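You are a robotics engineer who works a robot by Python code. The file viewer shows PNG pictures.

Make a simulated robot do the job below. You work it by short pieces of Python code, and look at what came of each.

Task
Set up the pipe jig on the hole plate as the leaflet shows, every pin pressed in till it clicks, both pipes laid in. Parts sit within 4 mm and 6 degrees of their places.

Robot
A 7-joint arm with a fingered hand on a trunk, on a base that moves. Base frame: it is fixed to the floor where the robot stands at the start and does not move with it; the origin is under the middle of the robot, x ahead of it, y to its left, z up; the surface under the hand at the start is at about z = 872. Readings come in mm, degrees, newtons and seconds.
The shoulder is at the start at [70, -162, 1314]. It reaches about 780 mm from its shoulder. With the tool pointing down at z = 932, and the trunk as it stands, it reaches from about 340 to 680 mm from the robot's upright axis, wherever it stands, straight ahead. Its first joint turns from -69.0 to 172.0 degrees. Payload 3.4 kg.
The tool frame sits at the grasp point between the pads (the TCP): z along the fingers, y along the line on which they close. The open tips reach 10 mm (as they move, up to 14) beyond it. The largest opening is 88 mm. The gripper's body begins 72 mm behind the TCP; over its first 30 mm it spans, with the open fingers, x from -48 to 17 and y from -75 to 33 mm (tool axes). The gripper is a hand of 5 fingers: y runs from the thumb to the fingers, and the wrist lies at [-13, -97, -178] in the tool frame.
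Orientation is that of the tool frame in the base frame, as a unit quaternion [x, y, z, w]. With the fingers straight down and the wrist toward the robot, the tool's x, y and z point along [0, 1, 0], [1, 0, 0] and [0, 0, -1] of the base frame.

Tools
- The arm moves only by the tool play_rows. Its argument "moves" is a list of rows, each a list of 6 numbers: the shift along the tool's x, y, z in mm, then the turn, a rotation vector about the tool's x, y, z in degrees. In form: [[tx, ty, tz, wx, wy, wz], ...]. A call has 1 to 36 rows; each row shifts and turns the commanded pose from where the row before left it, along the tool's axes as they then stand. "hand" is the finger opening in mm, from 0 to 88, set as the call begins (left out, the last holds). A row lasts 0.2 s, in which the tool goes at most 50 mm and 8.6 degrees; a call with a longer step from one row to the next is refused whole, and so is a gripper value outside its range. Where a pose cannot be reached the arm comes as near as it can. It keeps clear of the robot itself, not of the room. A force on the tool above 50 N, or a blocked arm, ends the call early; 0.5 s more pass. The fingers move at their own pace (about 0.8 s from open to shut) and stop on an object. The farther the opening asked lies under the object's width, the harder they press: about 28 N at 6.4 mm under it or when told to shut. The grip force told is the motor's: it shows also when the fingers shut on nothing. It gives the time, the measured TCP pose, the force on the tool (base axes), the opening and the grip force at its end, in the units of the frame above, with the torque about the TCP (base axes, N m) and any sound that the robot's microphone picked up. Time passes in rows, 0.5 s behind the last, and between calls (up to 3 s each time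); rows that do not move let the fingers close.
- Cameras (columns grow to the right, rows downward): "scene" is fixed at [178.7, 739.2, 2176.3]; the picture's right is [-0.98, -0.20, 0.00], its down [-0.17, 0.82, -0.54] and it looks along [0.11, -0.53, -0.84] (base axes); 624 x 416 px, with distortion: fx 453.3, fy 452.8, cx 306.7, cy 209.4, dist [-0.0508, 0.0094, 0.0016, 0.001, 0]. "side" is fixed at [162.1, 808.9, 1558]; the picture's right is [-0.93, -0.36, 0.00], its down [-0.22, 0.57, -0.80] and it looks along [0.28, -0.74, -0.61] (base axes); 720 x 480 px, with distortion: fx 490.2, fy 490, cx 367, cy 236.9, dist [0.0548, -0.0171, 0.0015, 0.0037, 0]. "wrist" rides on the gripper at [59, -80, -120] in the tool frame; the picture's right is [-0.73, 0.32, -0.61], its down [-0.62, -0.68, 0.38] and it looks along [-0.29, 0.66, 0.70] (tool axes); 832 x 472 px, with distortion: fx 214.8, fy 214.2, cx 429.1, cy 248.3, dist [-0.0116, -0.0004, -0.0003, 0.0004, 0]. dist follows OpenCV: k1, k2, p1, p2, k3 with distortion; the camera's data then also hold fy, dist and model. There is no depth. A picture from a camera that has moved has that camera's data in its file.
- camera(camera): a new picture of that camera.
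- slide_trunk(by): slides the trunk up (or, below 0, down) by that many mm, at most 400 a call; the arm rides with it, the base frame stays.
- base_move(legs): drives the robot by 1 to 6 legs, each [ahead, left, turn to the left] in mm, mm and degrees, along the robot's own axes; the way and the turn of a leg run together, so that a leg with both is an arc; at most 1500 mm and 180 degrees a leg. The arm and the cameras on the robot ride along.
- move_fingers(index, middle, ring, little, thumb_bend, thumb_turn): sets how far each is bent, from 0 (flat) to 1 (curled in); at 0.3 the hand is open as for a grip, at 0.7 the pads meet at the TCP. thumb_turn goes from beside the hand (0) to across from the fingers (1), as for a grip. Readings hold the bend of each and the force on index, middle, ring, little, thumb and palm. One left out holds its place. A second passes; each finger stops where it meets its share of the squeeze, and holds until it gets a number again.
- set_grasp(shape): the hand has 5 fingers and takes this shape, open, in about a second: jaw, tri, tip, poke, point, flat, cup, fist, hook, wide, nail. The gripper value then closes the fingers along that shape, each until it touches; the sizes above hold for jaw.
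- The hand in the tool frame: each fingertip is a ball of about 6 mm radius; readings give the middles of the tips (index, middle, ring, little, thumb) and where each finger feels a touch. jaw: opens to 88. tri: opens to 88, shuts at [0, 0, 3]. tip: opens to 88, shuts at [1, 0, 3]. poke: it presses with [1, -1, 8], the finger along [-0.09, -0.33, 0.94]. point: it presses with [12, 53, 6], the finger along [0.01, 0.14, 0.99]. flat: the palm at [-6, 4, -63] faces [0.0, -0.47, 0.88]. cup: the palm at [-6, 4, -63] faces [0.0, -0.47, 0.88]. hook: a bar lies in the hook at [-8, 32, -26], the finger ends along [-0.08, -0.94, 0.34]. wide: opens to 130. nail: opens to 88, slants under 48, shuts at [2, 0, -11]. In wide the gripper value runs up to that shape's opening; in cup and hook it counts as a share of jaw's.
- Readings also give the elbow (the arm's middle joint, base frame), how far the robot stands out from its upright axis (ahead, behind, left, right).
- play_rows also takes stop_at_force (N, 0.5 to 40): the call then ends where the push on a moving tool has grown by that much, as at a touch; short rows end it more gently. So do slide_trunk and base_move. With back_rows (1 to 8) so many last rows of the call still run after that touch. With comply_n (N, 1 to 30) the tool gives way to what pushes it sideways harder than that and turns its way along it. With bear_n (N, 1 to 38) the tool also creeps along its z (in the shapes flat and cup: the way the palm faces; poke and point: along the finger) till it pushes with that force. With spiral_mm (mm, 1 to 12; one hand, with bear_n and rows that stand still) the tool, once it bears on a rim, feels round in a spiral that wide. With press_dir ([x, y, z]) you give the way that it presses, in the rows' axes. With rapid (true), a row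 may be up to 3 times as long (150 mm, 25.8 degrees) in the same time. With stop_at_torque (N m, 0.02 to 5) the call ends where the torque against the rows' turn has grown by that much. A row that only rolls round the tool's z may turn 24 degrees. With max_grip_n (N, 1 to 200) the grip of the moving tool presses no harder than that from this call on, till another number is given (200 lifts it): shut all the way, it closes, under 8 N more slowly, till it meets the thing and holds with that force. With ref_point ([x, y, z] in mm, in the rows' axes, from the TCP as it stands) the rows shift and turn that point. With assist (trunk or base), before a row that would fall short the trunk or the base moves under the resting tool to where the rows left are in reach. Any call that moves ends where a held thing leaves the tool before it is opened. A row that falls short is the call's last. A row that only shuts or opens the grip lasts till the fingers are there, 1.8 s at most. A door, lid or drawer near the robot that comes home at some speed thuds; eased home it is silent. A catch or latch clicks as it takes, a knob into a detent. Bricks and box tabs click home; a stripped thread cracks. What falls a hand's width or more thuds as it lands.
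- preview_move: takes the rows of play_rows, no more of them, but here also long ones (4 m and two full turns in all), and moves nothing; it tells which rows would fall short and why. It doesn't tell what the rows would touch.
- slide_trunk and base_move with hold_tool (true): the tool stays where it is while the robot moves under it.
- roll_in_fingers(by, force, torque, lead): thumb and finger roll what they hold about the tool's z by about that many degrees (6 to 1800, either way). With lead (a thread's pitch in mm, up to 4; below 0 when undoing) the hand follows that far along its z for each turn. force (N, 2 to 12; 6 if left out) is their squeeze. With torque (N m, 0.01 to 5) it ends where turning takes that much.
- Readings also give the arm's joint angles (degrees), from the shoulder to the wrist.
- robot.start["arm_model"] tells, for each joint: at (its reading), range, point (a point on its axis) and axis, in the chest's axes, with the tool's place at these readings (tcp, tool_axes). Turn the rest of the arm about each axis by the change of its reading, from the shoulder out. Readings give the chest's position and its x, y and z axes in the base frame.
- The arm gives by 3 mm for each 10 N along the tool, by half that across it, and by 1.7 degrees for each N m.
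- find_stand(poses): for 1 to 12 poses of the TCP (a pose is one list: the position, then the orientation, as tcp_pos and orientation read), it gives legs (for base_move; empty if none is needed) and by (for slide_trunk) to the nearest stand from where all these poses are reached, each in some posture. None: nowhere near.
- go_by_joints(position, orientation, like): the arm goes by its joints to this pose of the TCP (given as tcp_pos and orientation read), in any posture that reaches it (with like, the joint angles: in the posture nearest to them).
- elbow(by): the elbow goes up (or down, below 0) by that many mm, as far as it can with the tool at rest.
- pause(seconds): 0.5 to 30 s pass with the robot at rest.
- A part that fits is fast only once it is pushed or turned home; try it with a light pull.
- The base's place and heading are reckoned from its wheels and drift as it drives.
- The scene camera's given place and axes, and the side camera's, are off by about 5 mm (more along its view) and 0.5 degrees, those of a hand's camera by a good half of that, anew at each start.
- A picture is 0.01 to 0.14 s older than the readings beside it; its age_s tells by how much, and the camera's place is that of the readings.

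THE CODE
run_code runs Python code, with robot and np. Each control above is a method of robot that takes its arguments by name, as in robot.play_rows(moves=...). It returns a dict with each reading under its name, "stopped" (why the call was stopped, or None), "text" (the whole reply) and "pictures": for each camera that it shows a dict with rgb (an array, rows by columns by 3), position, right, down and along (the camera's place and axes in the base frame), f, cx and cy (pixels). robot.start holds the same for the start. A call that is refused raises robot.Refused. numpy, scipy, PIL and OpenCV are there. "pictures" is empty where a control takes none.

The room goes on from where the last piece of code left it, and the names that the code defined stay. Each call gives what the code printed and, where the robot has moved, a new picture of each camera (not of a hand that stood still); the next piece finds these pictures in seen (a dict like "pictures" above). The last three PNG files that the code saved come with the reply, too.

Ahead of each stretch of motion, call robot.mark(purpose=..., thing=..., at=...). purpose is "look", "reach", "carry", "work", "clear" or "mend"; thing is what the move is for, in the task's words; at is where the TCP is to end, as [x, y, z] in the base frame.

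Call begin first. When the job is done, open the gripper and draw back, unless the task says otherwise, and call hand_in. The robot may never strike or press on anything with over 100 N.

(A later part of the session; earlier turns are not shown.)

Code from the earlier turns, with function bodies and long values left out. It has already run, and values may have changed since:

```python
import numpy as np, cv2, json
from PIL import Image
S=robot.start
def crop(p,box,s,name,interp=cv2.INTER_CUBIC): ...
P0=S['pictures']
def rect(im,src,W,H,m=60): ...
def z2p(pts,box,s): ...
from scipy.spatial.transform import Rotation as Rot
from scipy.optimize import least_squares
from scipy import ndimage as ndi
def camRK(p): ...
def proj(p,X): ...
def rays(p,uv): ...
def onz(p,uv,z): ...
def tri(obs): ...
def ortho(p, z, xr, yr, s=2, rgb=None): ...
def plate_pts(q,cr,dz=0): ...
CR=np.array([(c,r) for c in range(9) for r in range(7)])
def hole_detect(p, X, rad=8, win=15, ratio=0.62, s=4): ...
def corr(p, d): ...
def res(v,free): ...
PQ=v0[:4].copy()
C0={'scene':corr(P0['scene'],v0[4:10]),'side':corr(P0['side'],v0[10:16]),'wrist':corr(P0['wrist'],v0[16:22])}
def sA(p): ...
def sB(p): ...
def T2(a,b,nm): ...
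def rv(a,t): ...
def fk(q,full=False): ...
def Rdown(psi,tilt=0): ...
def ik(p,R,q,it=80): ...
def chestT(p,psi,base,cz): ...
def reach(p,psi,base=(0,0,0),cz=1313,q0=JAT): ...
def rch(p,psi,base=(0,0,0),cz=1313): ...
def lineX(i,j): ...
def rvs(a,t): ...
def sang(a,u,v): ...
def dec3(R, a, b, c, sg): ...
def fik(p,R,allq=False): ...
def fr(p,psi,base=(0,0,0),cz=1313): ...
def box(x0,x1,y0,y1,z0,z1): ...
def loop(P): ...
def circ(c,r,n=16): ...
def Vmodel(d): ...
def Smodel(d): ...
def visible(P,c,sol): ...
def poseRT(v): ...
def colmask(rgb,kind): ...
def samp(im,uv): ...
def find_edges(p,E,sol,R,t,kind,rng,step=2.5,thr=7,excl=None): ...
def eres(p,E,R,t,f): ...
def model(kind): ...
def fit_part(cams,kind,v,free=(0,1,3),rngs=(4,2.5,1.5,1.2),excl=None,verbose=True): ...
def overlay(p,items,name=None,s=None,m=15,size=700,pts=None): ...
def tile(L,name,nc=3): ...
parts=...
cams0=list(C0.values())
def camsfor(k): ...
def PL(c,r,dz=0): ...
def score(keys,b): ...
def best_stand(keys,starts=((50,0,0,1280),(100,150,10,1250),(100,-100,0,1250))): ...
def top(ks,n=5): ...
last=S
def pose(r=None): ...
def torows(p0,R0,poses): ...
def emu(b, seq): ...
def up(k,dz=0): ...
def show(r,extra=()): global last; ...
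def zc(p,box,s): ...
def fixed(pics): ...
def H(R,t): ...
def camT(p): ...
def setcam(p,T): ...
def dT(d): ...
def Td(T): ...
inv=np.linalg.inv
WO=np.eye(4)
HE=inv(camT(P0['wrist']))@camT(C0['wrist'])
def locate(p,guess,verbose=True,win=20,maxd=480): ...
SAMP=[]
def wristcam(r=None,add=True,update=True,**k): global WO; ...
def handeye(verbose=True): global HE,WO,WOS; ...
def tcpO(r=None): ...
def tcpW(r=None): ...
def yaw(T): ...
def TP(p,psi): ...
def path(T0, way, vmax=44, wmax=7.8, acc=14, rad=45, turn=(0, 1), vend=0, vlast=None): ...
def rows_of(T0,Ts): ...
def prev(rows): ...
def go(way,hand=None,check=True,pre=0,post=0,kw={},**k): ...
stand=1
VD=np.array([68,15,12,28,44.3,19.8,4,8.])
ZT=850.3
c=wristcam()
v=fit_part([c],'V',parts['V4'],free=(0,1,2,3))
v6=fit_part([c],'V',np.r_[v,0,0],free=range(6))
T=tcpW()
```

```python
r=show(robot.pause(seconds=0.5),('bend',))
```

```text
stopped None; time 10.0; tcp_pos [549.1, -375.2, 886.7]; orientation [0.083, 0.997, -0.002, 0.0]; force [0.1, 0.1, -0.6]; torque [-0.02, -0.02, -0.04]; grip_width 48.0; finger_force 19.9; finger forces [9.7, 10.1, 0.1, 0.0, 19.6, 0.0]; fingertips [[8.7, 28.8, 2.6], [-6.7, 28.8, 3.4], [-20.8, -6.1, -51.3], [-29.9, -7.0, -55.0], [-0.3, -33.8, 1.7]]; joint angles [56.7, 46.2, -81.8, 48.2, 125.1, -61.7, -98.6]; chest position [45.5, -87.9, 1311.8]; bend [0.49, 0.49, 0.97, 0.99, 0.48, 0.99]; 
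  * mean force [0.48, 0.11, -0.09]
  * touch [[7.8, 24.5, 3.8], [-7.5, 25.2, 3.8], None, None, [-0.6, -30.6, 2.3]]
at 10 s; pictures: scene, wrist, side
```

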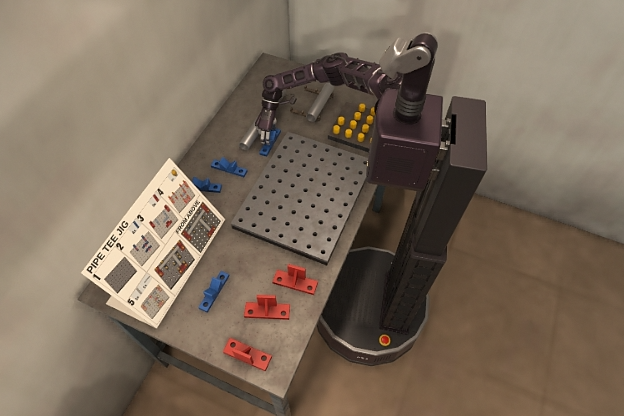

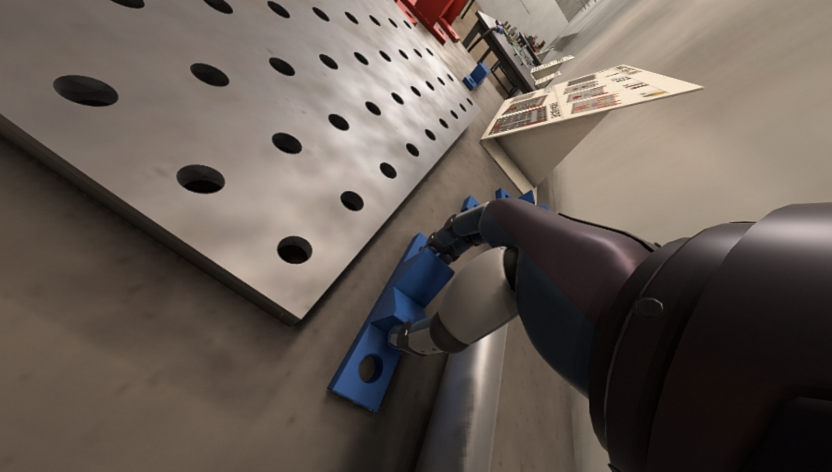

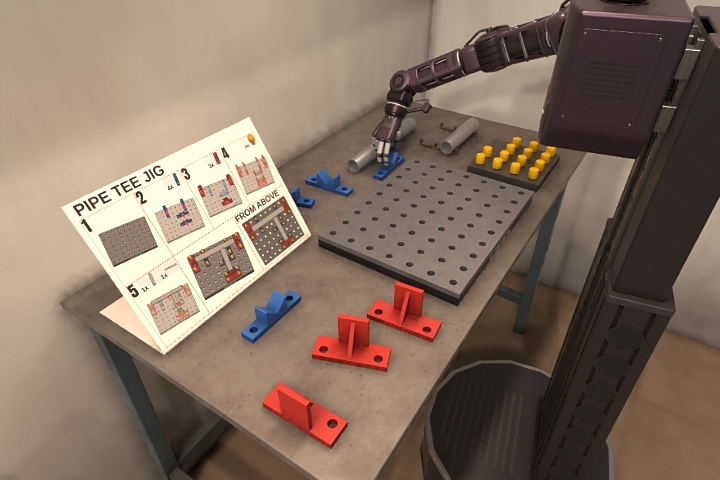

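```python
def PT(v): return H(*poseRT(v))
def vT(T):
    a=Rot.from_matrix(T[:3,:3]).as_euler('ZXY',degrees=True);return np.r_[T[:3,3],a]
c=wristcam()
v6=fit_part([c],'V',v6,free=range(6))
INH=inv(tcpW())@PT(v6);print('in hand',INH[:3,3])
A0=PQ[3]
slots={'53':np.r_[PL(5,3),A0+90],'55':np.r_[PL(5,5),A0+90],'61':np.r_[PL(6,1),A0],'21':np.r_[PL(2,1),A0],'01':np.r_[PL(0,1),A0+180],'81':np.r_[PL(8,1),A0],'56':np.r_[PL(5,6),A0-90]}
def over(slot,dz): return PT(slots[slot]+[0,0,dz,0])@inv(INH)
Tg=over('53',8);T0=tcpW()
robot.mark(purpose='carry',thing='V-block',at=over('53',0)[:3,3].round().tolist())
r=go([T0[:3,3]+[0,0,75],Tg[:3,3]+[0,0,35],Tg],turn=(.25,.85),rad=35,vmax=40,acc=10,post=1)
c=wristcam()
v6=fit_part([c],'V',vT(tcpW()@INH),free=range(6))
INH=inv(tcpW())@PT(v6);print('in hand',INH[:3,3],'off',v6[:4]-slots['53'])
overlay(c,[(model('V'),v6)],'a.png',size=1000,m=40)
handeye()
```

```text
locate n 25 good 25 med px 0.08 vs guess [-0.12  0.07 -0.09 -0.    0.01 -0.01] sd [0.1  0.09 0.09 0.02 0.03 0.03]
V [ 548.86 -375.33  850.63   80.36   -0.4    -0.01] n [192] mad 0.12
in hand [-1.84 -0.81 35.89]
stopped None; time 13.1; tcp_pos [354.5, -210.0, 928.5]; orientation [0.104, 0.995, -0.002, -0.003]; force [-0.8, 0.4, -6.4]; torque [0.0, 0.0, -0.01]; grip_width 47.2; finger_force 19.7; finger forces [9.5, 9.7, 0.0, 0.0, 19.2, 0.0]; fingertips [[7.8, 28.8, 2.9], [-7.0, 28.1, 3.7], [-20.2, -4.0, -55.2], [-31.1, -4.6, -59.4], [0.6, -33.5, 2.7]]; joint angles [57.3, 64.9, -100.4, 125.1, 63.9, -31.5, -16.2]; chest position [45.0, -88.0, 1311.9]; 
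  * touch [[7.8, 25.3, 2.8], [-7.3, 25.2, 2.5], None, None, [0.6, -30.7, 3.0]]
  * joints allow a turn about the tool's z of [70.0, -210.0]
rows 14 W [ 352.84 -208.55  928.21] yaw 77.93 err [-0.22 -1.17 -0.35]
locate n 33 good 32 med px 0.09 vs guess [-0.67 -0.65  0.35  0.1  -0.04  0.03] sd [0.12 0.08 0.04 0.02 0.03 0.02]
V [ 352.54 -208.49  891.27   77.71    1.87   -0.22] n [208] mad 0.15
in hand [-0.92 -0.58 36.54] off [-1.96  0.1   6.6  -0.15]
HE [ 1.53 -0.98  3.58  0.03  0.22  0.05] sd [0.84 0.64 0.99 0.07 0.06 0.08] {0: array([-1.12,  2.77, -0.25,  0.08, -0.01, -0.13]), 1: array([-0.83,  3.14, -0.08,  0.08, -0.03, -0.1 ])}
  res 0 [-0.09  0.39  0.18] [-0.01  0.05 -0.03]
  res 1 [-0.5   0.16 -0.11] [0.04 0.11 0.08]
  res 1 [-0.48 -0.09  0.28] [-0.05  0.07 -0.  ]
  res 1 [ 0.    0.14 -0.29] [ 0.05 -0.07 -0.01]
  res 1 [ 0.1   0.27 -0.26] [ 0.05 -0.08  0.  ]
  res 1 [ 0.73 -0.46  0.35] [-0.05 -0.04 -0.03]
at 13 s; pictures: scene, wrist, side, a.png
```

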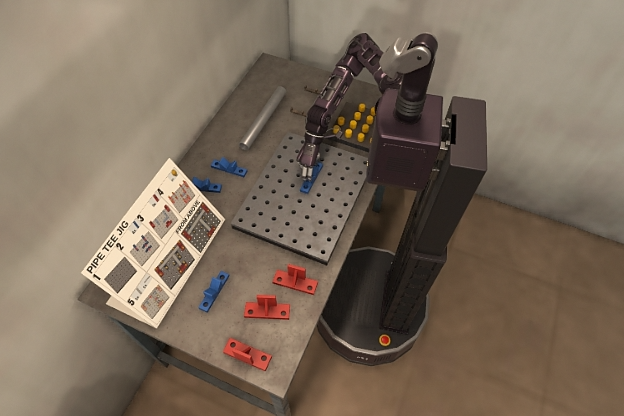

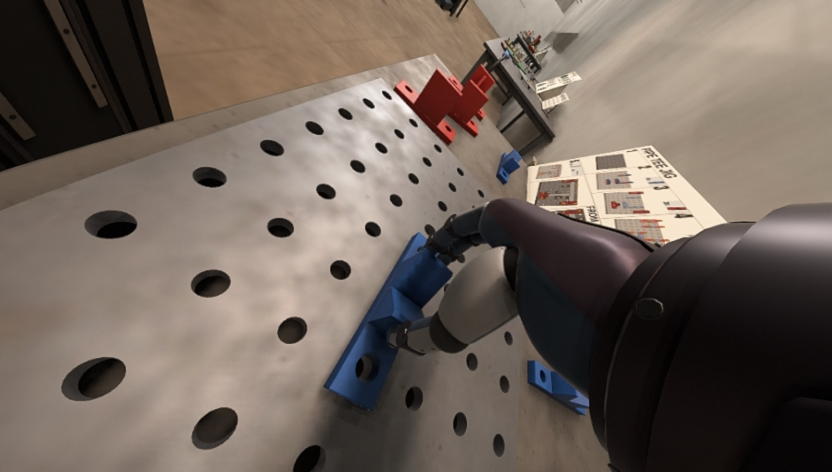

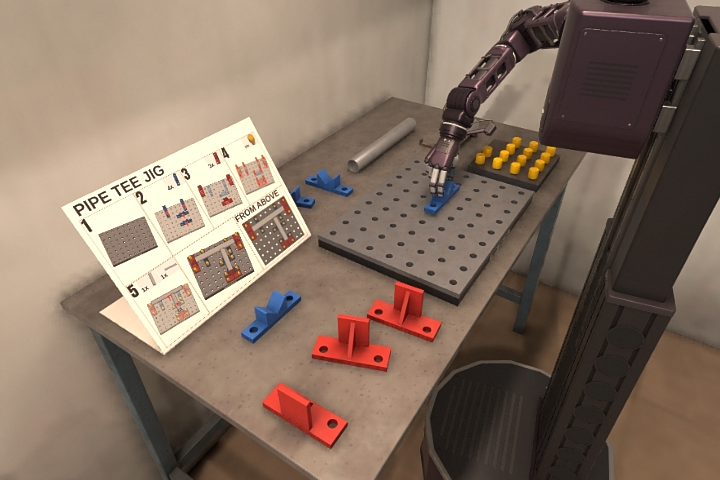

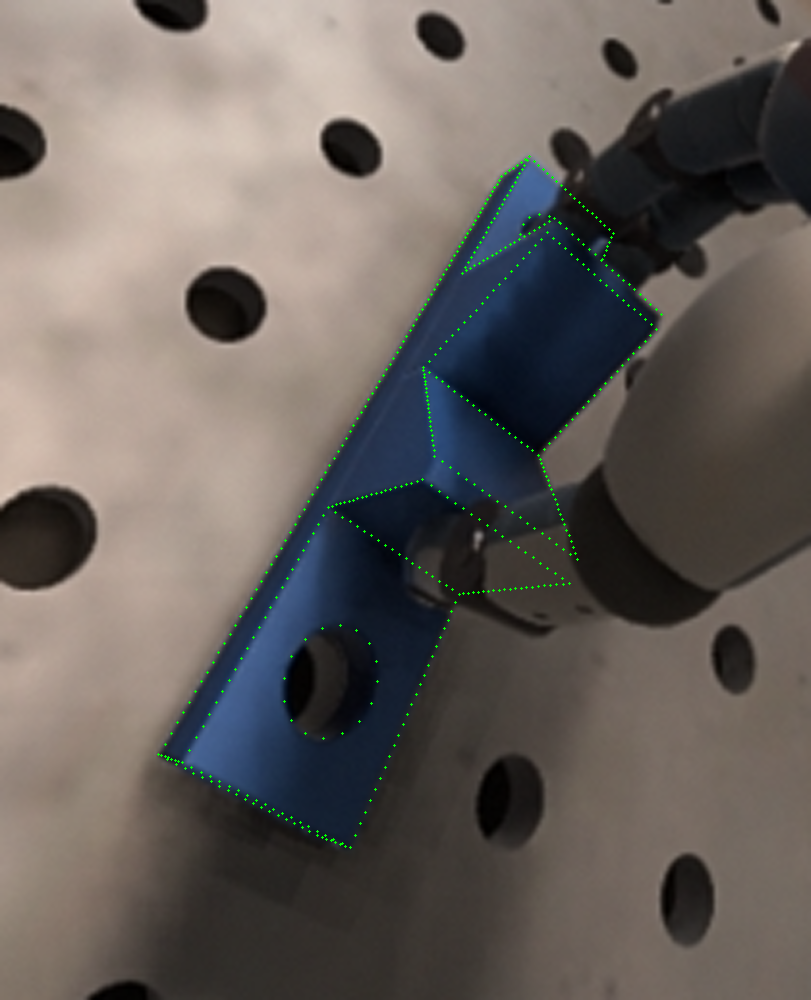

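```python
def meas(kind,slot,name='a.png',**k):
    global INH,c,v6
    c=wristcam(**k)
    v6=fit_part([c],kind,vT(tcpW()@INH),free=range(6),rngs=(3,2,1.5,1.2))
    INH=inv(tcpW())@PT(v6);d=v6[:4]-slots[slot];d[3]=(d[3]+180)%360-180
    print('in hand',INH[:3,3],'OFF',d,'tilt',v6[4:])
    if name: overlay(c,[(model(kind),v6)],name,size=800,m=30)
    return d
INH=inv(tcpW())@PT(v6)
r=go([over('53',1.2)],acc=3,post=1)
d=meas('V','53')
```

```text
stopped None; time 14.4; tcp_pos [355.0, -210.2, 922.8]; orientation [0.103, 0.995, -0.005, 0.011]; force [-0.2, -0.9, -5.3]; torque [-0.02, 0.0, 0.03]; grip_width 47.2; finger_force 20.1; finger forces [9.5, 9.7, 0.0, 0.0, 19.3, 0.0]; fingertips [[7.8, 28.8, 2.9], [-7.0, 28.1, 3.7], [-20.2, -4.0, -55.2], [-31.1, -4.6, -59.4], [0.6, -33.5, 2.7]]; joint angles [55.6, 64.7, -99.9, 125.1, 59.5, -31.1, -14.1]; chest position [45.0, -88.0, 1311.9]; 
  * touch [[8.3, 24.8, 3.5], [-7.4, 25.4, 2.8], None, None, [1.2, -31.2, 2.7]]
  * joints allow a turn about the tool's z of [70.0, -200.0]
rows 5 W [ 352.56 -208.35  922.36] yaw 78.07 err [-0.31 -0.48 -0.27]
locate n 33 good 32 med px 0.09 vs guess [ 0.22 -0.01  0.4  -0.08  0.    0.03] sd [0.11 0.07 0.04 0.02 0.03 0.02]
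V [ 353.76 -209.5   885.53   77.57    0.35    0.01] n [187] mad 0.19
in hand [-0.18 -0.84 36.67] OFF [-0.74 -0.91  0.86 -0.29] tilt [0.35 0.01]
at 14 s; pictures: scene, wrist, side, a.png
```

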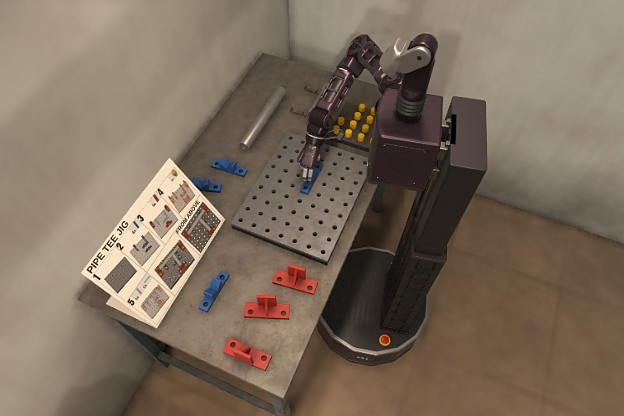

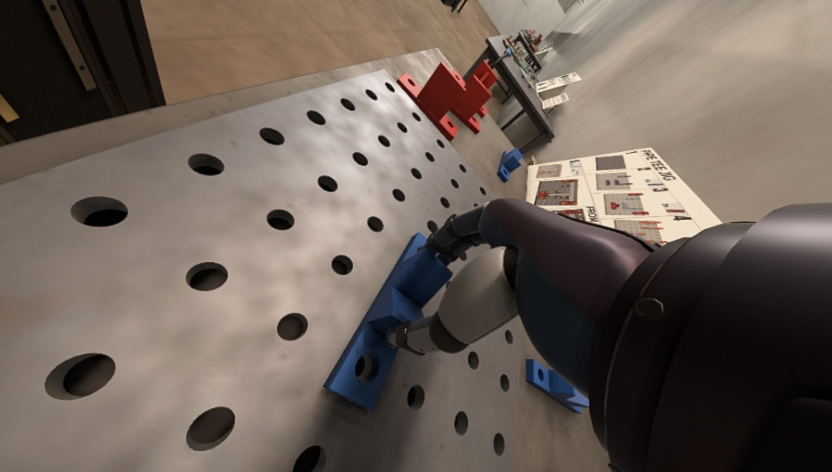

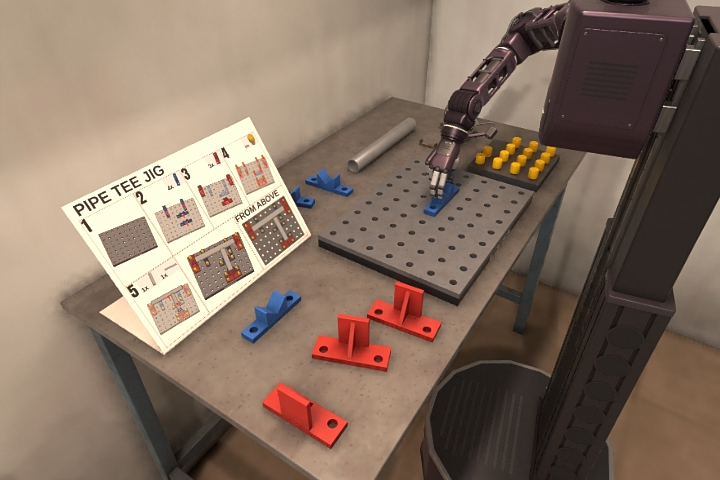

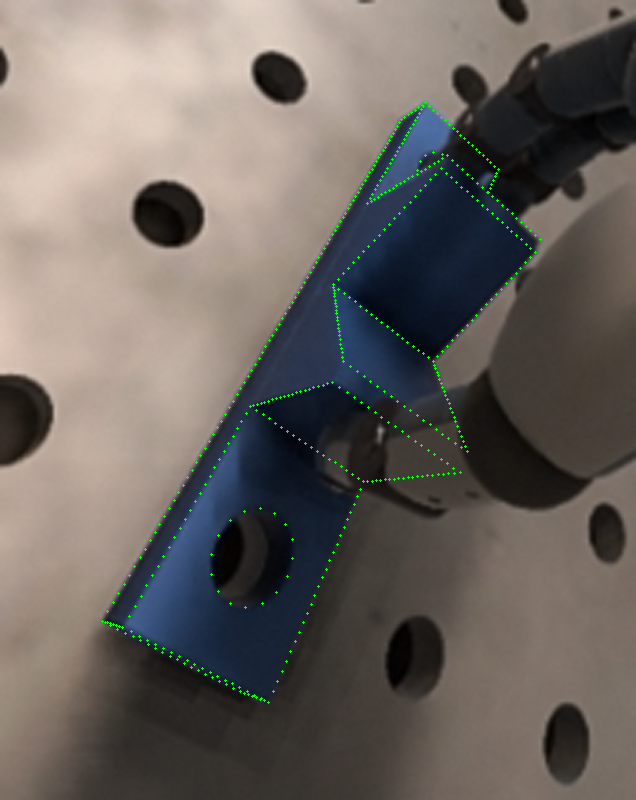

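```python
def lin(p,g=2.2):
    o=dict(p);o['rgb']=(255*(p['rgb']/255.)**g).astype(np.float32);return o
for g in(1,1.5,2.2):
    for cc in (c,C0['wrist'],C0['side'],C0['scene']):
        rr=[hole_detect(lin(cc,g),plate_pts(PQ,cr)[0],win=13) for cr in CR]
        rr=[h[2] for h in rr if h];print(g,len(rr),'%.2f'%np.median(rr),end=' | ')
    print()
cs=fixed(seen)
for cc in cs:
    l=locate(cc,camT(cc),win=14)
print(fit_part(cs,'V',v6,free=(0,1,3),rngs=(1.5,1.2))[:4]-slots['53'])
print(fit_part(cs+[c],'V',v6,free=range(6),rngs=(1.5,1.2))[:4]-slots['53'])
def showres(p,kind,v,name,s=8,rg=1.5):
    E,sol=model(kind);f=find_edges(p,E,sol,*poseRT(v),kind,rg);e=eres(p,E,*poseRT(v),f);m=f[2]
    x0,y0=(m.min(0)-8).astype(int);x1,y1=(m.max(0)+8).astype(int)
    im=cv2.resize((255*(p['rgb'][y0:y1,x0:x1]/255.)**.7).astype(np.uint8),None,fx=s,fy=s,interpolation=cv2.INTER_CUBIC)
    for u,n,ee in zip(m,f[3],e):
        a=(u-[x0,y0]+.5)*s-.5;b=a+n*ee*s*3
        cv2.line(im,tuple(np.round(a).astype(int)),tuple(np.round(b).astype(int)),(255,0,0),1);cv2.circle(im,tuple(np.round(a).astype(int)),1,(0,255,0),-1)
    Image.fromarray(im).save(name)
showres(c,'V',v6,'a.png',7)
```

```text
1 33 7.71 | 1 57 7.61 | 1 63 7.73 | 1 63 7.35 | 
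1.5 33 7.87 | 1.5 57 7.83 | 1.5 63 7.88 | 1.5 63 7.73 | 
2.2 33 8.04 | 2.2 57 8.04 | 2.2 63 8.05 | 2.2 63 8.03 | 
locate n 34 good 34 med px 0.07 vs guess [ 1.18 -0.47 -0.7  -0.01 -0.04  0.01] sd [2.71 2.75 1.38 0.1  0.1  0.04]
locate n 55 good 55 med px 0.06 vs guess [-0.08 -0.04 -0.04 -0.    0.    0.  ] sd [0.69 0.71 0.56 0.04 0.03 0.02]
V [ 353.29 -209.13  885.53   77.53    0.35    0.01] n [154, 204] mad 0.09
[-1.2  -0.54  0.86 -0.33]
V [ 353.68 -209.49  885.37   77.55    0.56    0.09] n [148, 209, 189] mad 0.18
[-0.81 -0.9   0.7  -0.31]
at 14 s; pictures: a.png
```

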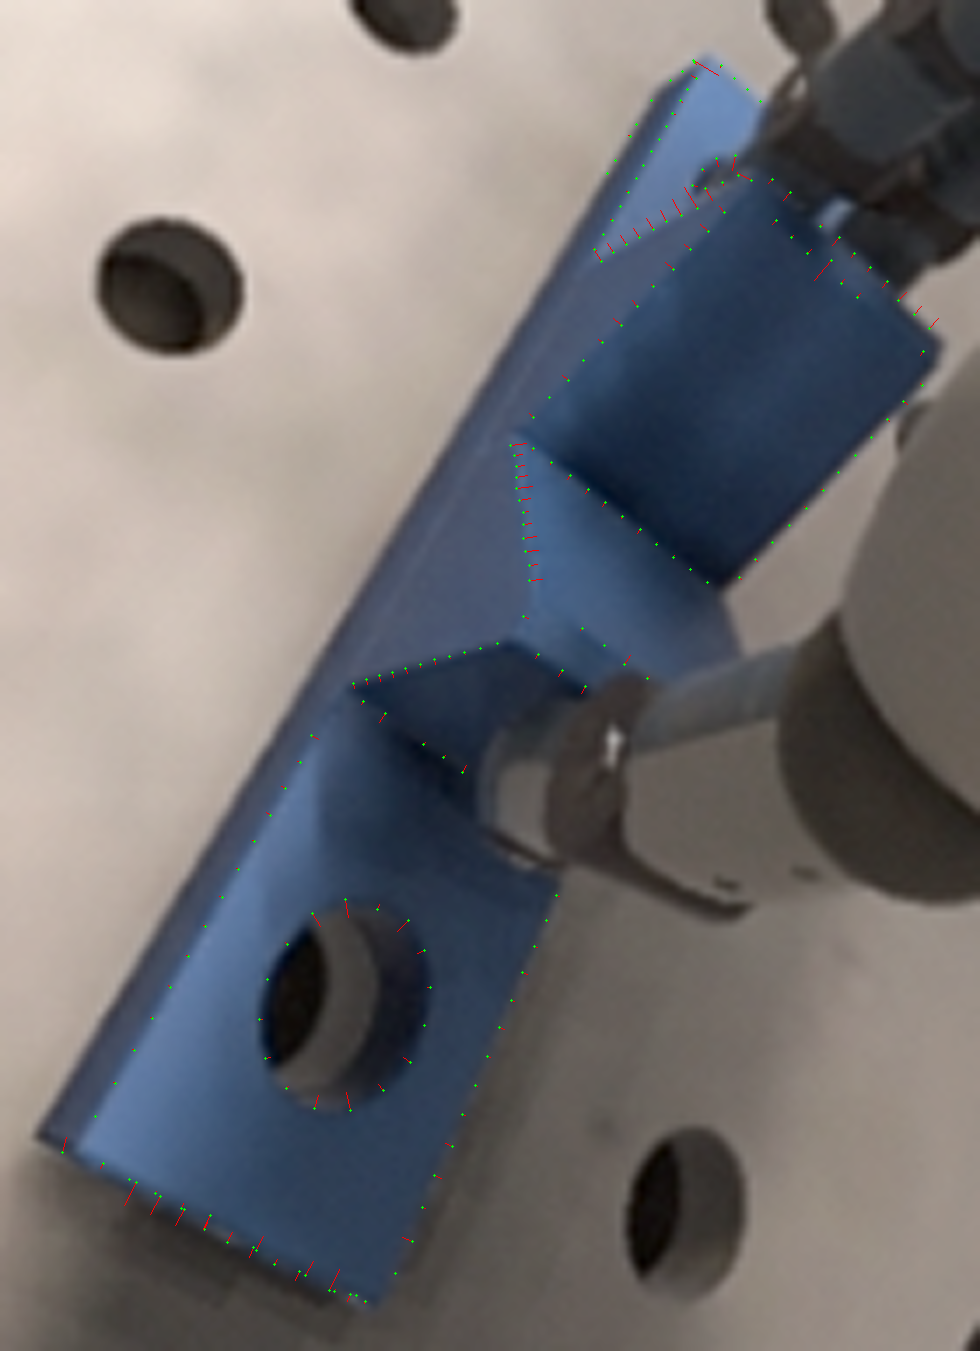

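```python
from scipy.spatial import cKDTree
def colmask(rgb,kind):
    r,g,b=[rgb[...,i].astype(float) for i in range(3)]
    if kind=='V': return (b>r*1.15+4)&(b>g*1.1+2)
    if kind=='S': return (r>g*1.6+5)&(r>b*1.6+3)&(g<b*1.8+8)
    if kind=='P': return (r>b*2.2+15)&(g>b*1.7+5)&(g>0.5*r)
def getlin(p):
    return (255*(p['rgb']/255.)**2.2).astype(np.float32)
def find_edges(p,E,sol,R,t,kind,rng,step=2.0,thr=6,excl=None,sep=None):
    ids=[];ts=[]
    for i,(a,b) in enumerate(E):
        l=np.linalg.norm(b-a)
        if l<1.5: continue
        n=max(1,int(l/step)-1) if l>4 else 2
        for k in range(n): ids.append(i);ts.append((k+1)/(n+1) if l>4 else .25+.5*k)
    ids=np.array(ids);ts=np.array(ts);P=E[ids,0]+(E[ids,1]-E[ids,0])*ts[:,None]
    ok=visible(P,R.T@(p['position']-t),sol);ids,ts,P=ids[ok],ts[ok],P[ok]
    D=E[ids,1]-E[ids,0];D/=np.linalg.norm(D,axis=1)[:,None]
    uv=proj(p,P@R.T+t);tv=proj(p,(P+D*.2)@R.T+t)-uv;tv/=np.linalg.norm(tv,axis=1)[:,None];nv=np.c_[-tv[:,1],tv[:,0]]
    dd=uv[None]-uv[:,None];dn=np.abs((dd*nv[:,None]).sum(2));dt=np.abs((dd*tv[:,None]).sum(2))
    sep=sep or (2.2 if p['f']<300 else 1.6)
    amb=((dn<sep)&(dt<2)&(np.linalg.norm(P[None]-P[:,None],axis=2)>5)&(ids[None]!=ids[:,None])&(np.abs(tv@tv.T)>.9)&(dn+.8>dt)).any(1)
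    im=getlin(p);h,w=im.shape[:2]
    ss=np.arange(-rng,rng+.01,.125)
    Q=uv[:,None]+nv[:,None]*ss[None,:,None]
    A=0;B=0
    for o in(-.7,0,.7):
        A=A+samp(im,Q+tv[:,None]*o+nv[:,None]*.7)/3;B=B+samp(im,Q+tv[:,None]*o-nv[:,None]*.7)/3
    G=ndi.gaussian_filter1d(np.linalg.norm(A-B,axis=2),3,axis=1,mode='nearest')
    Gg=np.linalg.norm(255*(A/255)**(1/2.2)-255*(B/255)**(1/2.2),axis=2)
    pk=(G[:,1:-1]>G[:,:-2])&(G[:,1:-1]>=G[:,2:])&(Gg[:,1:-1]>thr)
    sc=np.where(pk,np.sqrt(Gg[:,1:-1])*np.exp(-.5*(ss[1:-1]/(rng*.6))**2),0);k=sc.argmax(1)+1
    m=uv+nv*ss[k][:,None];ok=(sc.max(1)>0)&(m[:,0]>3)&(m[:,0]<w-4)&(m[:,1]>3)&(m[:,1]<h-4)&~amb
    if kind:
        cm=colmask(p['rgb'],kind).astype(np.float32)[...,None]
        ok&=np.maximum(samp(cm,m+nv*1.5),samp(cm,m-nv*1.5))[:,0]>.5
    if excl is not None: ok&=samp(excl.astype(np.float32)[...,None],m)[:,0]<.1
    return ids[ok],ts[ok],m[ok],nv[ok]
cs=fixed(seen);v=v6.copy()
for it in range(3):
    items=[(c,0),(cs[0],0),(cs[1],0),(cams0[0],1),(cams0[1],1),(cams0[1],2),(cams0[0],2),(cams0[2],2)]
    if it==0: vs=[v,parts['V1'],parts['V3']]
    FF=[find_edges(p,*model('V'),*poseRT(vs[k]),'V',1.5) for p,k in items]
    def un(x): return [x[8:14],x[14:18],x[18:22]]
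    def r_(x):
        E=Vmodel(x[:8])[0];return np.concatenate([eres(p,E,*poseRT(un(x)[k]),f) for (p,k),f in zip(items,FF)]+[(x[:8]-VD)*.1])
    s=least_squares(r_,np.r_[VD,np.concatenate(vs)],loss='cauchy',f_scale=.3);VD=s.x[:8];vs=un(s.x)
print(VD,vs,vs[0][:4]-slots['53'])
print(fit_part([c],'V',vs[0],free=range(6),rngs=(1.5,1.2))[:4]-slots['53'])
print(fit_part(cs,'V',vs[0],free=(0,1,3),rngs=(1.5,1.2))[:4]-slots['53'])
showres(c,'V',vs[0],'a.png',7)
```

```text
[67.93 15.02 12.48 27.91 44.57 19.99  3.9   8.13] [array([ 353.75, -209.37,  884.93,   77.54,    0.76,    0.08]), array([570.7 , 256.86, 849.72,  76.91]), array([ 667.15, -219.49,  850.2 ,   -9.01])] [-0.74 -0.78  0.26 -0.32]
V [ 353.68 -209.5   885.18   77.52    0.77    0.11] n [301] mad 0.16
[-0.81 -0.91  0.51 -0.34]
V [ 353.25 -209.33  884.93   77.37    0.76    0.08] n [143, 258] mad 0.16
[-1.24 -0.74  0.26 -0.49]
at 14 s; pictures: a.png
```

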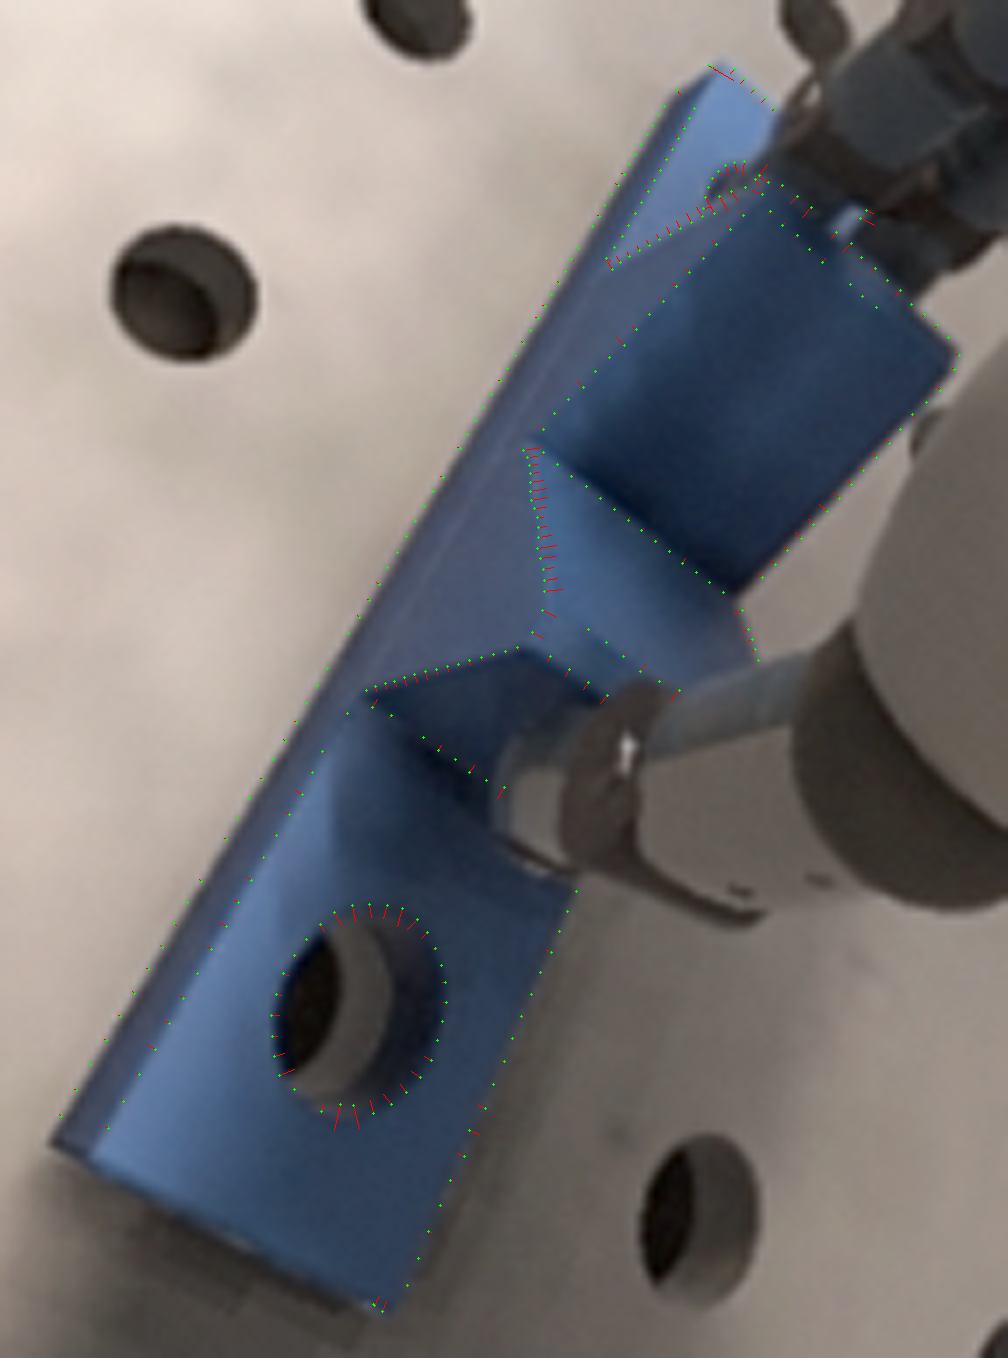

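```python
VD=np.array([68,15,12.2,28,44.4,20,4,8.1])
def fit_part(cams,kind,v,free=(0,1,3),rngs=(4,2.5,1.5,1.2),excl=None,verbose=True,wh=2.5):
    v=np.array(v,float);free=list(free);E,sol=model(kind);n=len(E)
    for rg in rngs:
        F=[find_edges(p,E,sol,*poseRT(v),kind,rg,excl=(excl if p['f']<300 else None)) for p in cams]
        W=np.concatenate([np.where(f[0]>=n-32,wh,1.) for f in F]);fs=max(.35,rg/5)
        def r(x):
            w=v.copy();w[free]=x;e=np.concatenate([eres(p,E,*poseRT(w),f) for p,f in zip(cams,F) if len(f[0])])
            return W*np.sign(e)*fs*np.sqrt(np.log1p((e/fs)**2))
        s=least_squares(r,v[free]);v[free]=s.x
    if verbose: print(kind,v,'n',[len(f[0]) for f in F],'mad %.2f'%np.median(np.abs(s.fun/W)))
    return v
v6=fit_part([c]+cs,'V',vs[0],free=range(6),rngs=(1.5,1.2));print(v6[:4]-slots['53'])
INH=inv(tcpW())@PT(v6)
def small(Ts,hand=None,post=1,**kw):
    T0=tcpW();rows=rows_of(T0,Ts)+[[0]*6]*post
    if hand is not None: kw['hand']=hand
    return show(robot.play_rows(moves=rows,**kw))
r=small([over('53',.5),over('53',.5),over('53',-1.0)])
d=meas('V','53')
```

```text
V [ 353.75 -209.06  885.12   77.7     0.59   -0.25] n [301, 143, 257] mad 0.17
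[-0.74 -0.47  0.45 -0.16]
stopped None; time 15.4; tcp_pos [355.9, -208.9, 921.2]; orientation [0.103, 0.994, -0.008, 0.019]; force [0.9, -0.2, -4.4]; torque [0.05, -0.01, -0.01]; grip_width 47.3; finger_force 19.8; finger forces [9.6, 9.7, 0.0, 0.0, 19.4, 0.1]; fingertips [[7.8, 28.8, 2.9], [-7.0, 28.1, 3.7], [-20.2, -4.0, -55.2], [-31.1, -4.6, -59.4], [2.2, -34.3, 3.1]]; joint angles [54.7, 64.6, -99.4, 125.6, 56.6, -31.4, -12.3]; chest position [44.9, -88.0, 1311.9]; 
  * touch [[8.2, 24.7, 3.2], [-7.0, 24.9, 3.0], None, None, [1.1, -30.4, 2.8]]
  * joints allow a turn about the tool's z of [70.0, -200.0]
locate n 33 good 32 med px 0.09 vs guess [ 0.94  1.16 -0.07  0.01 -0.01  0.06] sd [0.1  0.07 0.04 0.02 0.03 0.02]
V [ 353.91 -208.92  884.79   77.45   -0.21    0.14] n [291] mad 0.16
in hand [ 2.27 -1.03 35.95] OFF [-0.59 -0.33  0.12 -0.41] tilt [-0.21  0.14]
at 15 s; pictures: scene, wrist, side, a.png
```

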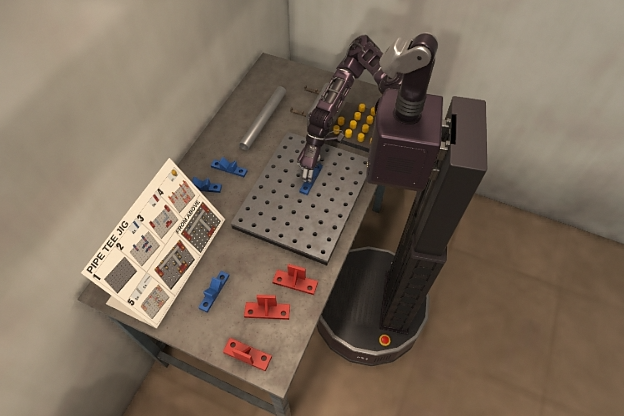

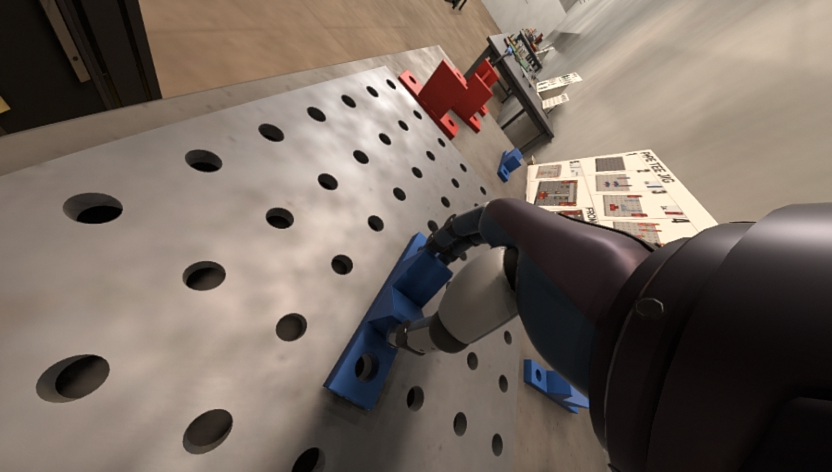

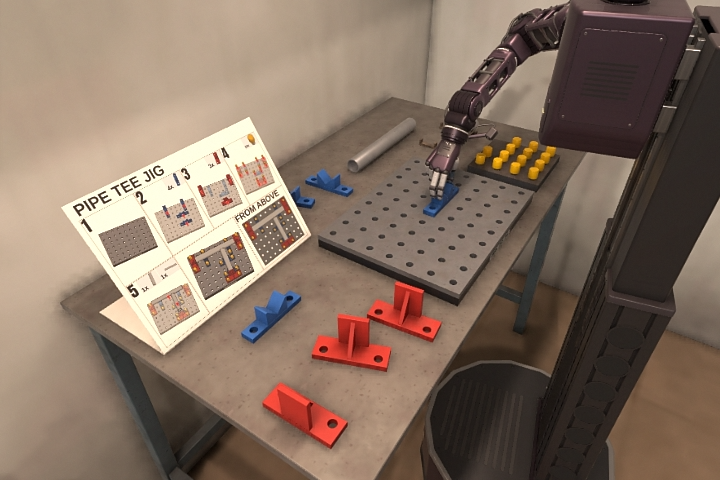

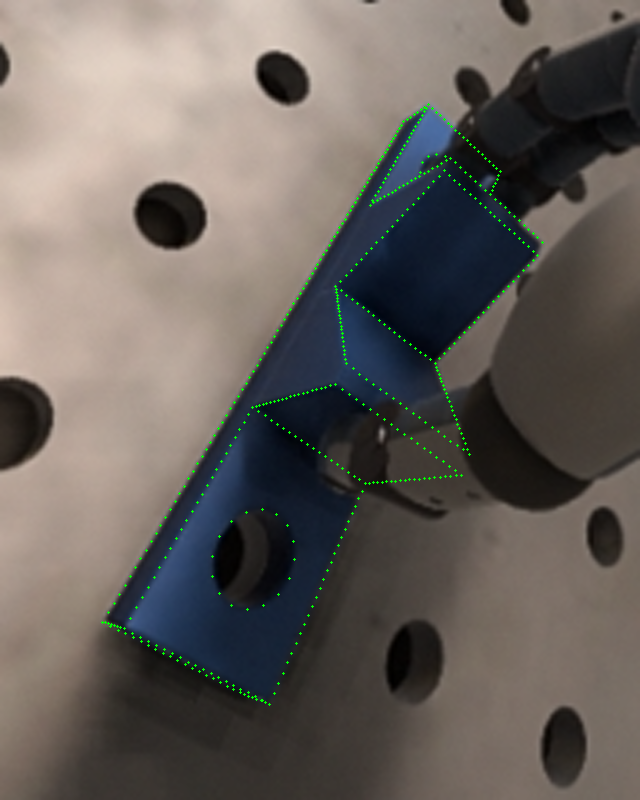

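```python
print(inv(tcpO())@camT(last['pictures']['wrist']));print(inv(tcpO(S))@camT(P0['wrist']))
print(last['text'])
for i in range(3):
    p=robot.camera(camera='wrist')['pictures']['wrist'];print(p['position'],p['along'],p['age_s'])
    cc=locate(p,camT(c),win=14);print(fit_part([cc],'V',v6,free=range(6),rngs=(1.5,1.2))[:4]-slots['53'])
cs=fixed(seen)
print(fit_part(cs,'V',np.r_[v6[:2],PQ[2],v6[3]],free=(0,1,3),rngs=(1.5,1.2))[:4]-slots['53'])
print(fit_part([c]+cs,'V',np.r_[v6[:2],PQ[2],v6[3]],free=(0,1,3),rngs=(1.5,1.2))[:4]-slots['53'])
```

```text
Traceback (most recent call last):
  File "code27", line 2, in <module>
    print(inv(tcpO())@camT(last['pictures']['wrist']));print(inv(tcpO(S))@camT(P0['wrist']))
                           ~~~~~~~~~~~~~~~~^^^^^^^^^
KeyError: 'wrist'
at 15 s; pictures: none, as the robot has not moved
```

```python
print(last['pictures'].keys());print(last['text'])
print(inv(tcpO(S))@camT(P0['wrist']))
print(inv(tcpO())@camT(seen['wrist']))
for i in range(2):
    rr=robot.camera(camera='wrist');p=rr['pictures']['wrist'];print(rr['text'],p['position'],p['along'],p['age_s'])
    print(inv(tcpO())@camT(p))
    cc=locate(p,camT(c),win=14);print(fit_part([cc],'V',v6,free=range(6),rngs=(1.5,1.2))[:4]-slots['53'])
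print(SAMP[-1][1][:3,3])
cs=fixed(seen)
print(fit_part(cs,'V',np.r_[v6[:2],PQ[2],v6[3]],free=(0,1,3),rngs=(1.5,1.2))[:4]-slots['53'])
print(fit_part([c]+cs,'V',np.r_[v6[:2],PQ[2],v6[3]],free=(0,1,3),rngs=(1.5,1.2))[:4]-slots['53'])
```

```text
dict_keys([])
time: 15.4
tcp_pos: [355.9, -208.9, 921.2]
orientation: [0.103, 0.994, -0.008, 0.019]
force: [0.9, -0.2, -4.4]
torque: [0.05, -0.01, -0.01]
grip_width: 47.3
finger_force: 19.8
shape: tri
bend: [0.5, 0.5, 1.0, 1.0, 0.49, 0.99]
finger forces: [9.6, 9.7, 0.0, 0.0, 19.4, 0.1]
fingertips: [[7.8, 28.8, 2.9], [-7.0, 28.1, 3.7], [-20.2, -4.0, -55.2], [-31.1, -4.6, -59.4], [2.2, -34.3, 3.1]]
touch: [[8.2, 24.7, 3.2], [-7.0, 24.9, 3.0], -, -, [1.1, -30.4, 2.8]]
joint angles: [54.7, 64.6, -99.4, 125.6, 56.6, -31.4, -12.3]
elbow: [239.5, -513.1, 1217.7]
joints allow a turn about the tool's z of: [70.0, -200.0]
trunk travel left (down, up): [-800.0, 140.0]
robot x, y, heading: [44.7, -84.4, 0.1]
stands out: [363.0, 261.0, 261.0, 496.0]
chest position: [44.9, -88.0, 1311.9]
chest axes: [[1.0, -0.0002, -0.0006], [0.0002, 1.0, 0.0021], [0.0006, -0.0021, 1.0]]
[[  -0.73   -0.62   -0.29   61.37]
 [   0.32   -0.68    0.66  -79.83]
 [  -0.61    0.38    0.7  -119.43]
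 [   0.      0.      0.      1.  ]]
[[  -0.73   -0.62   -0.29   59.96]
 [   0.32   -0.68    0.66  -79.13]
 [  -0.61    0.38    0.7  -119.42]
 [   0.      0.      0.      1.  ]]
taken [ 276.7 -271.7 1039.1] [ 0.44  0.57 -0.69] 0.027
[[  -0.73   -0.62   -0.29   59.96]
 [   0.32   -0.68    0.66  -79.13]
 [  -0.61    0.38    0.7  -119.42]
 [   0.      0.      0.      1.  ]]
locate n 33 good 32 med px 0.09 vs guess [ 0.01  0.   -0.    0.   -0.   -0.  ] sd [0.11 0.07 0.04 0.02 0.03 0.02]
V [ 353.82 -209.05  884.95   77.44   -0.21    0.16] n [292] mad 0.17
[-0.67 -0.46  0.28 -0.42]
taken [ 276.7 -271.7 1039.1] [ 0.44  0.57 -0.69] 0.027
[[  -0.73   -0.62   -0.29   59.96]
 [   0.32   -0.68    0.66  -79.13]
 [  -0.61    0.38    0.7  -119.42]
 [   0.      0.      0.      1.  ]]
locate n 33 good 32 med px 0.09 vs guess [ 0.01  0.01 -0.    0.   -0.   -0.  ] sd [0.11 0.07 0.04 0.02 0.03 0.02]
V [ 353.84 -209.    884.94   77.42   -0.19    0.19] n [289] mad 0.17
[-0.66 -0.42  0.27 -0.44]
[ 276.7 -271.7 1039.1]
V [ 353.9  -207.92  884.67   77.14] n [146, 250] mad 0.09
[-0.6   0.66  0.   -0.72]
V [ 353.96 -208.68  884.67   77.47] n [283, 144, 245] mad 0.16
[-0.53 -0.09  0.   -0.39]
at 15 s; pictures: none, as the robot has not moved
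```

```python
Rn=Rot.from_matrix([(inv(tcpO(S))@camT(P0['wrist']))[:3,:3],(inv(tcpO())@camT(seen['wrist']))[:3,:3]]).mean().as_matrix()
XN=H(Rn,[59,-80,-120]);handeye()
XTC=XN@HE;print(XTC[:3,3])
TW=camT(c)@inv(XTC)
def tcpW(r=None): return TW
def play(rows,**kw):
    # plays rows and keeps the tool's estimated pose in the plate's frame
    global TW
    O0=tcpO();r=robot.play_rows(moves=[list(map(float,x)) for x in rows],**kw);show(r)
    T=TW.copy()
    for x in rows: T=T@dT(np.array(x,float))
    Tm=WO@tcpO(r)
    if r['stopped'] or 'bear_n' in kw or 'comply_n' in kw or np.linalg.norm(Tm[:3,3]-T[:3,3])>6:
        print('  (pose from readings)',Tm[:3,3]-T[:3,3]);T=Tm
    TW=T;return r
def wristcam(add=True,p=None,**k):
    global WO,TW
    p=p or robot.camera(camera='wrist')['pictures']['wrist']
    g=TW@XTC;c=locate(p,g,**k)
    if c is None or c['n']<6: return setcam(p,g)
    if add: SAMP.append((stand,camT(p),camT(c),c['cov']))
    TW=camT(c)@inv(XTC)
    S_=[s for s in SAMP if s[0]==stand][-4:]
    if S_:
        Rm=Rot.from_matrix([(s[2]@inv(s[1]@HE))[:3,:3] for s in S_]).mean().as_matrix()
        WO=H(Rm,np.mean([s[2][:3,3]-Rm@(s[1]@HE)[:3,3] for s in S_],0))
    return c
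def go(way,hand=None,check=True,pre=0,post=0,kw={},**k):
    rows=[[0]*6]*pre+rows_of(TW,path(TW,way,**k))+[[0]*6]*post
    assert len(rows)<=36,len(rows)
    if check:
        f=prev(rows)
        if f: raise RuntimeError(f)
    a=dict(kw)
    if hand is not None: a['hand']=hand
    r=play(rows,**a);print('rows',len(rows),'W',TW[:3,3],'yaw %.2f'%yaw(TW));return r
def small(Ts,hand=None,post=1,**kw):
    if hand is not None: kw['hand']=hand
    return play(rows_of(TW,Ts)+[[0]*6]*post,**kw)
def show(r,extra=()):
    global last
    last=r
    for k in ('stopped','time','tcp_pos','force','torque','grip_width','finger_force','finger forces','joint angles')+tuple(extra):
        if k in r: print(k,r[k],end='; ')
    print('cz',r['chest position'][2],end='')
    known={'stopped','text','pictures','time','tcp_pos','orientation','force','torque','grip_width','finger_force','shape','bend','finger forces','fingertips','joint angles','elbow','trunk travel left (down, up)','robot x, y, heading','stands out','chest position','chest axes',"joints allow a turn about the tool's z of"}
    for k in r:
        if k not in known: print('\n  *',k,r[k],end='')
    print();return r
v6=np.r_[slots['53']+[-.55,-.25,0,-.4],0,0]
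INH=inv(TW)@PT(v6);print('in hand',INH[:3,3])
r=small([over('53',-.3)])
d=meas('V','53')
```

```text
HE [ 1.43 -0.83  4.13  0.08  0.2   0.04] sd [0.83 0.63 0.96 0.05 0.06 0.06] {0: array([-0.92,  2.67, -0.01,  0.07, -0.03, -0.17]), 1: array([-0.17,  3.3 ,  0.1 ,  0.07, -0.05, -0.16])}
  res 1 [-0.5  -0.07  0.23] [-0.06  0.08  0.02]
  res 1 [ 0.    0.15 -0.35] [ 0.04 -0.05  0.02]
  res 1 [ 0.09  0.28 -0.31] [ 0.04 -0.07  0.03]
  res 1 [ 0.92 -0.22  0.19] [-0.06 -0.03 -0.01]
  res 1 [ 0.59 -0.51  0.33] [ 0.01 -0.03 -0.03]
  res 1 [-0.63  0.29  0.09] [ 0.01 -0.02 -0.09]
[  57.28  -76.26 -118.32]
in hand [ 1.   -1.64 35.97]
stopped None; time 16.0; tcp_pos [356.1, -208.9, 921.1]; force [0.2, 1.0, -2.9]; torque [0.05, 0.01, 0.0]; grip_width 47.4; finger_force 19.8; finger forces [9.6, 9.6, 0.0, 0.0, 19.1, 0.0]; joint angles [55.1, 64.5, -99.7, 125.3, 57.7, -31.1, -13.5]; cz 1314.1
  * touch [[7.9, 25.0, 4.2], [-7.2, 24.1, 2.8], None, None, [2.0, -31.0, 3.1]]
locate n 33 good 32 med px 0.09 vs guess [-0.38  0.32 -0.44  0.13  0.06 -0.01] sd [0.1  0.07 0.04 0.02 0.03 0.02]
V [ 353.86 -209.03  884.89   77.37   -0.26    0.31] n [298] mad 0.17
in hand [ 1.23 -1.98 35.57] OFF [-0.63 -0.44  0.21 -0.49] tilt [-0.26  0.31]
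at 16 s; pictures: scene, wrist, side, a.png
```

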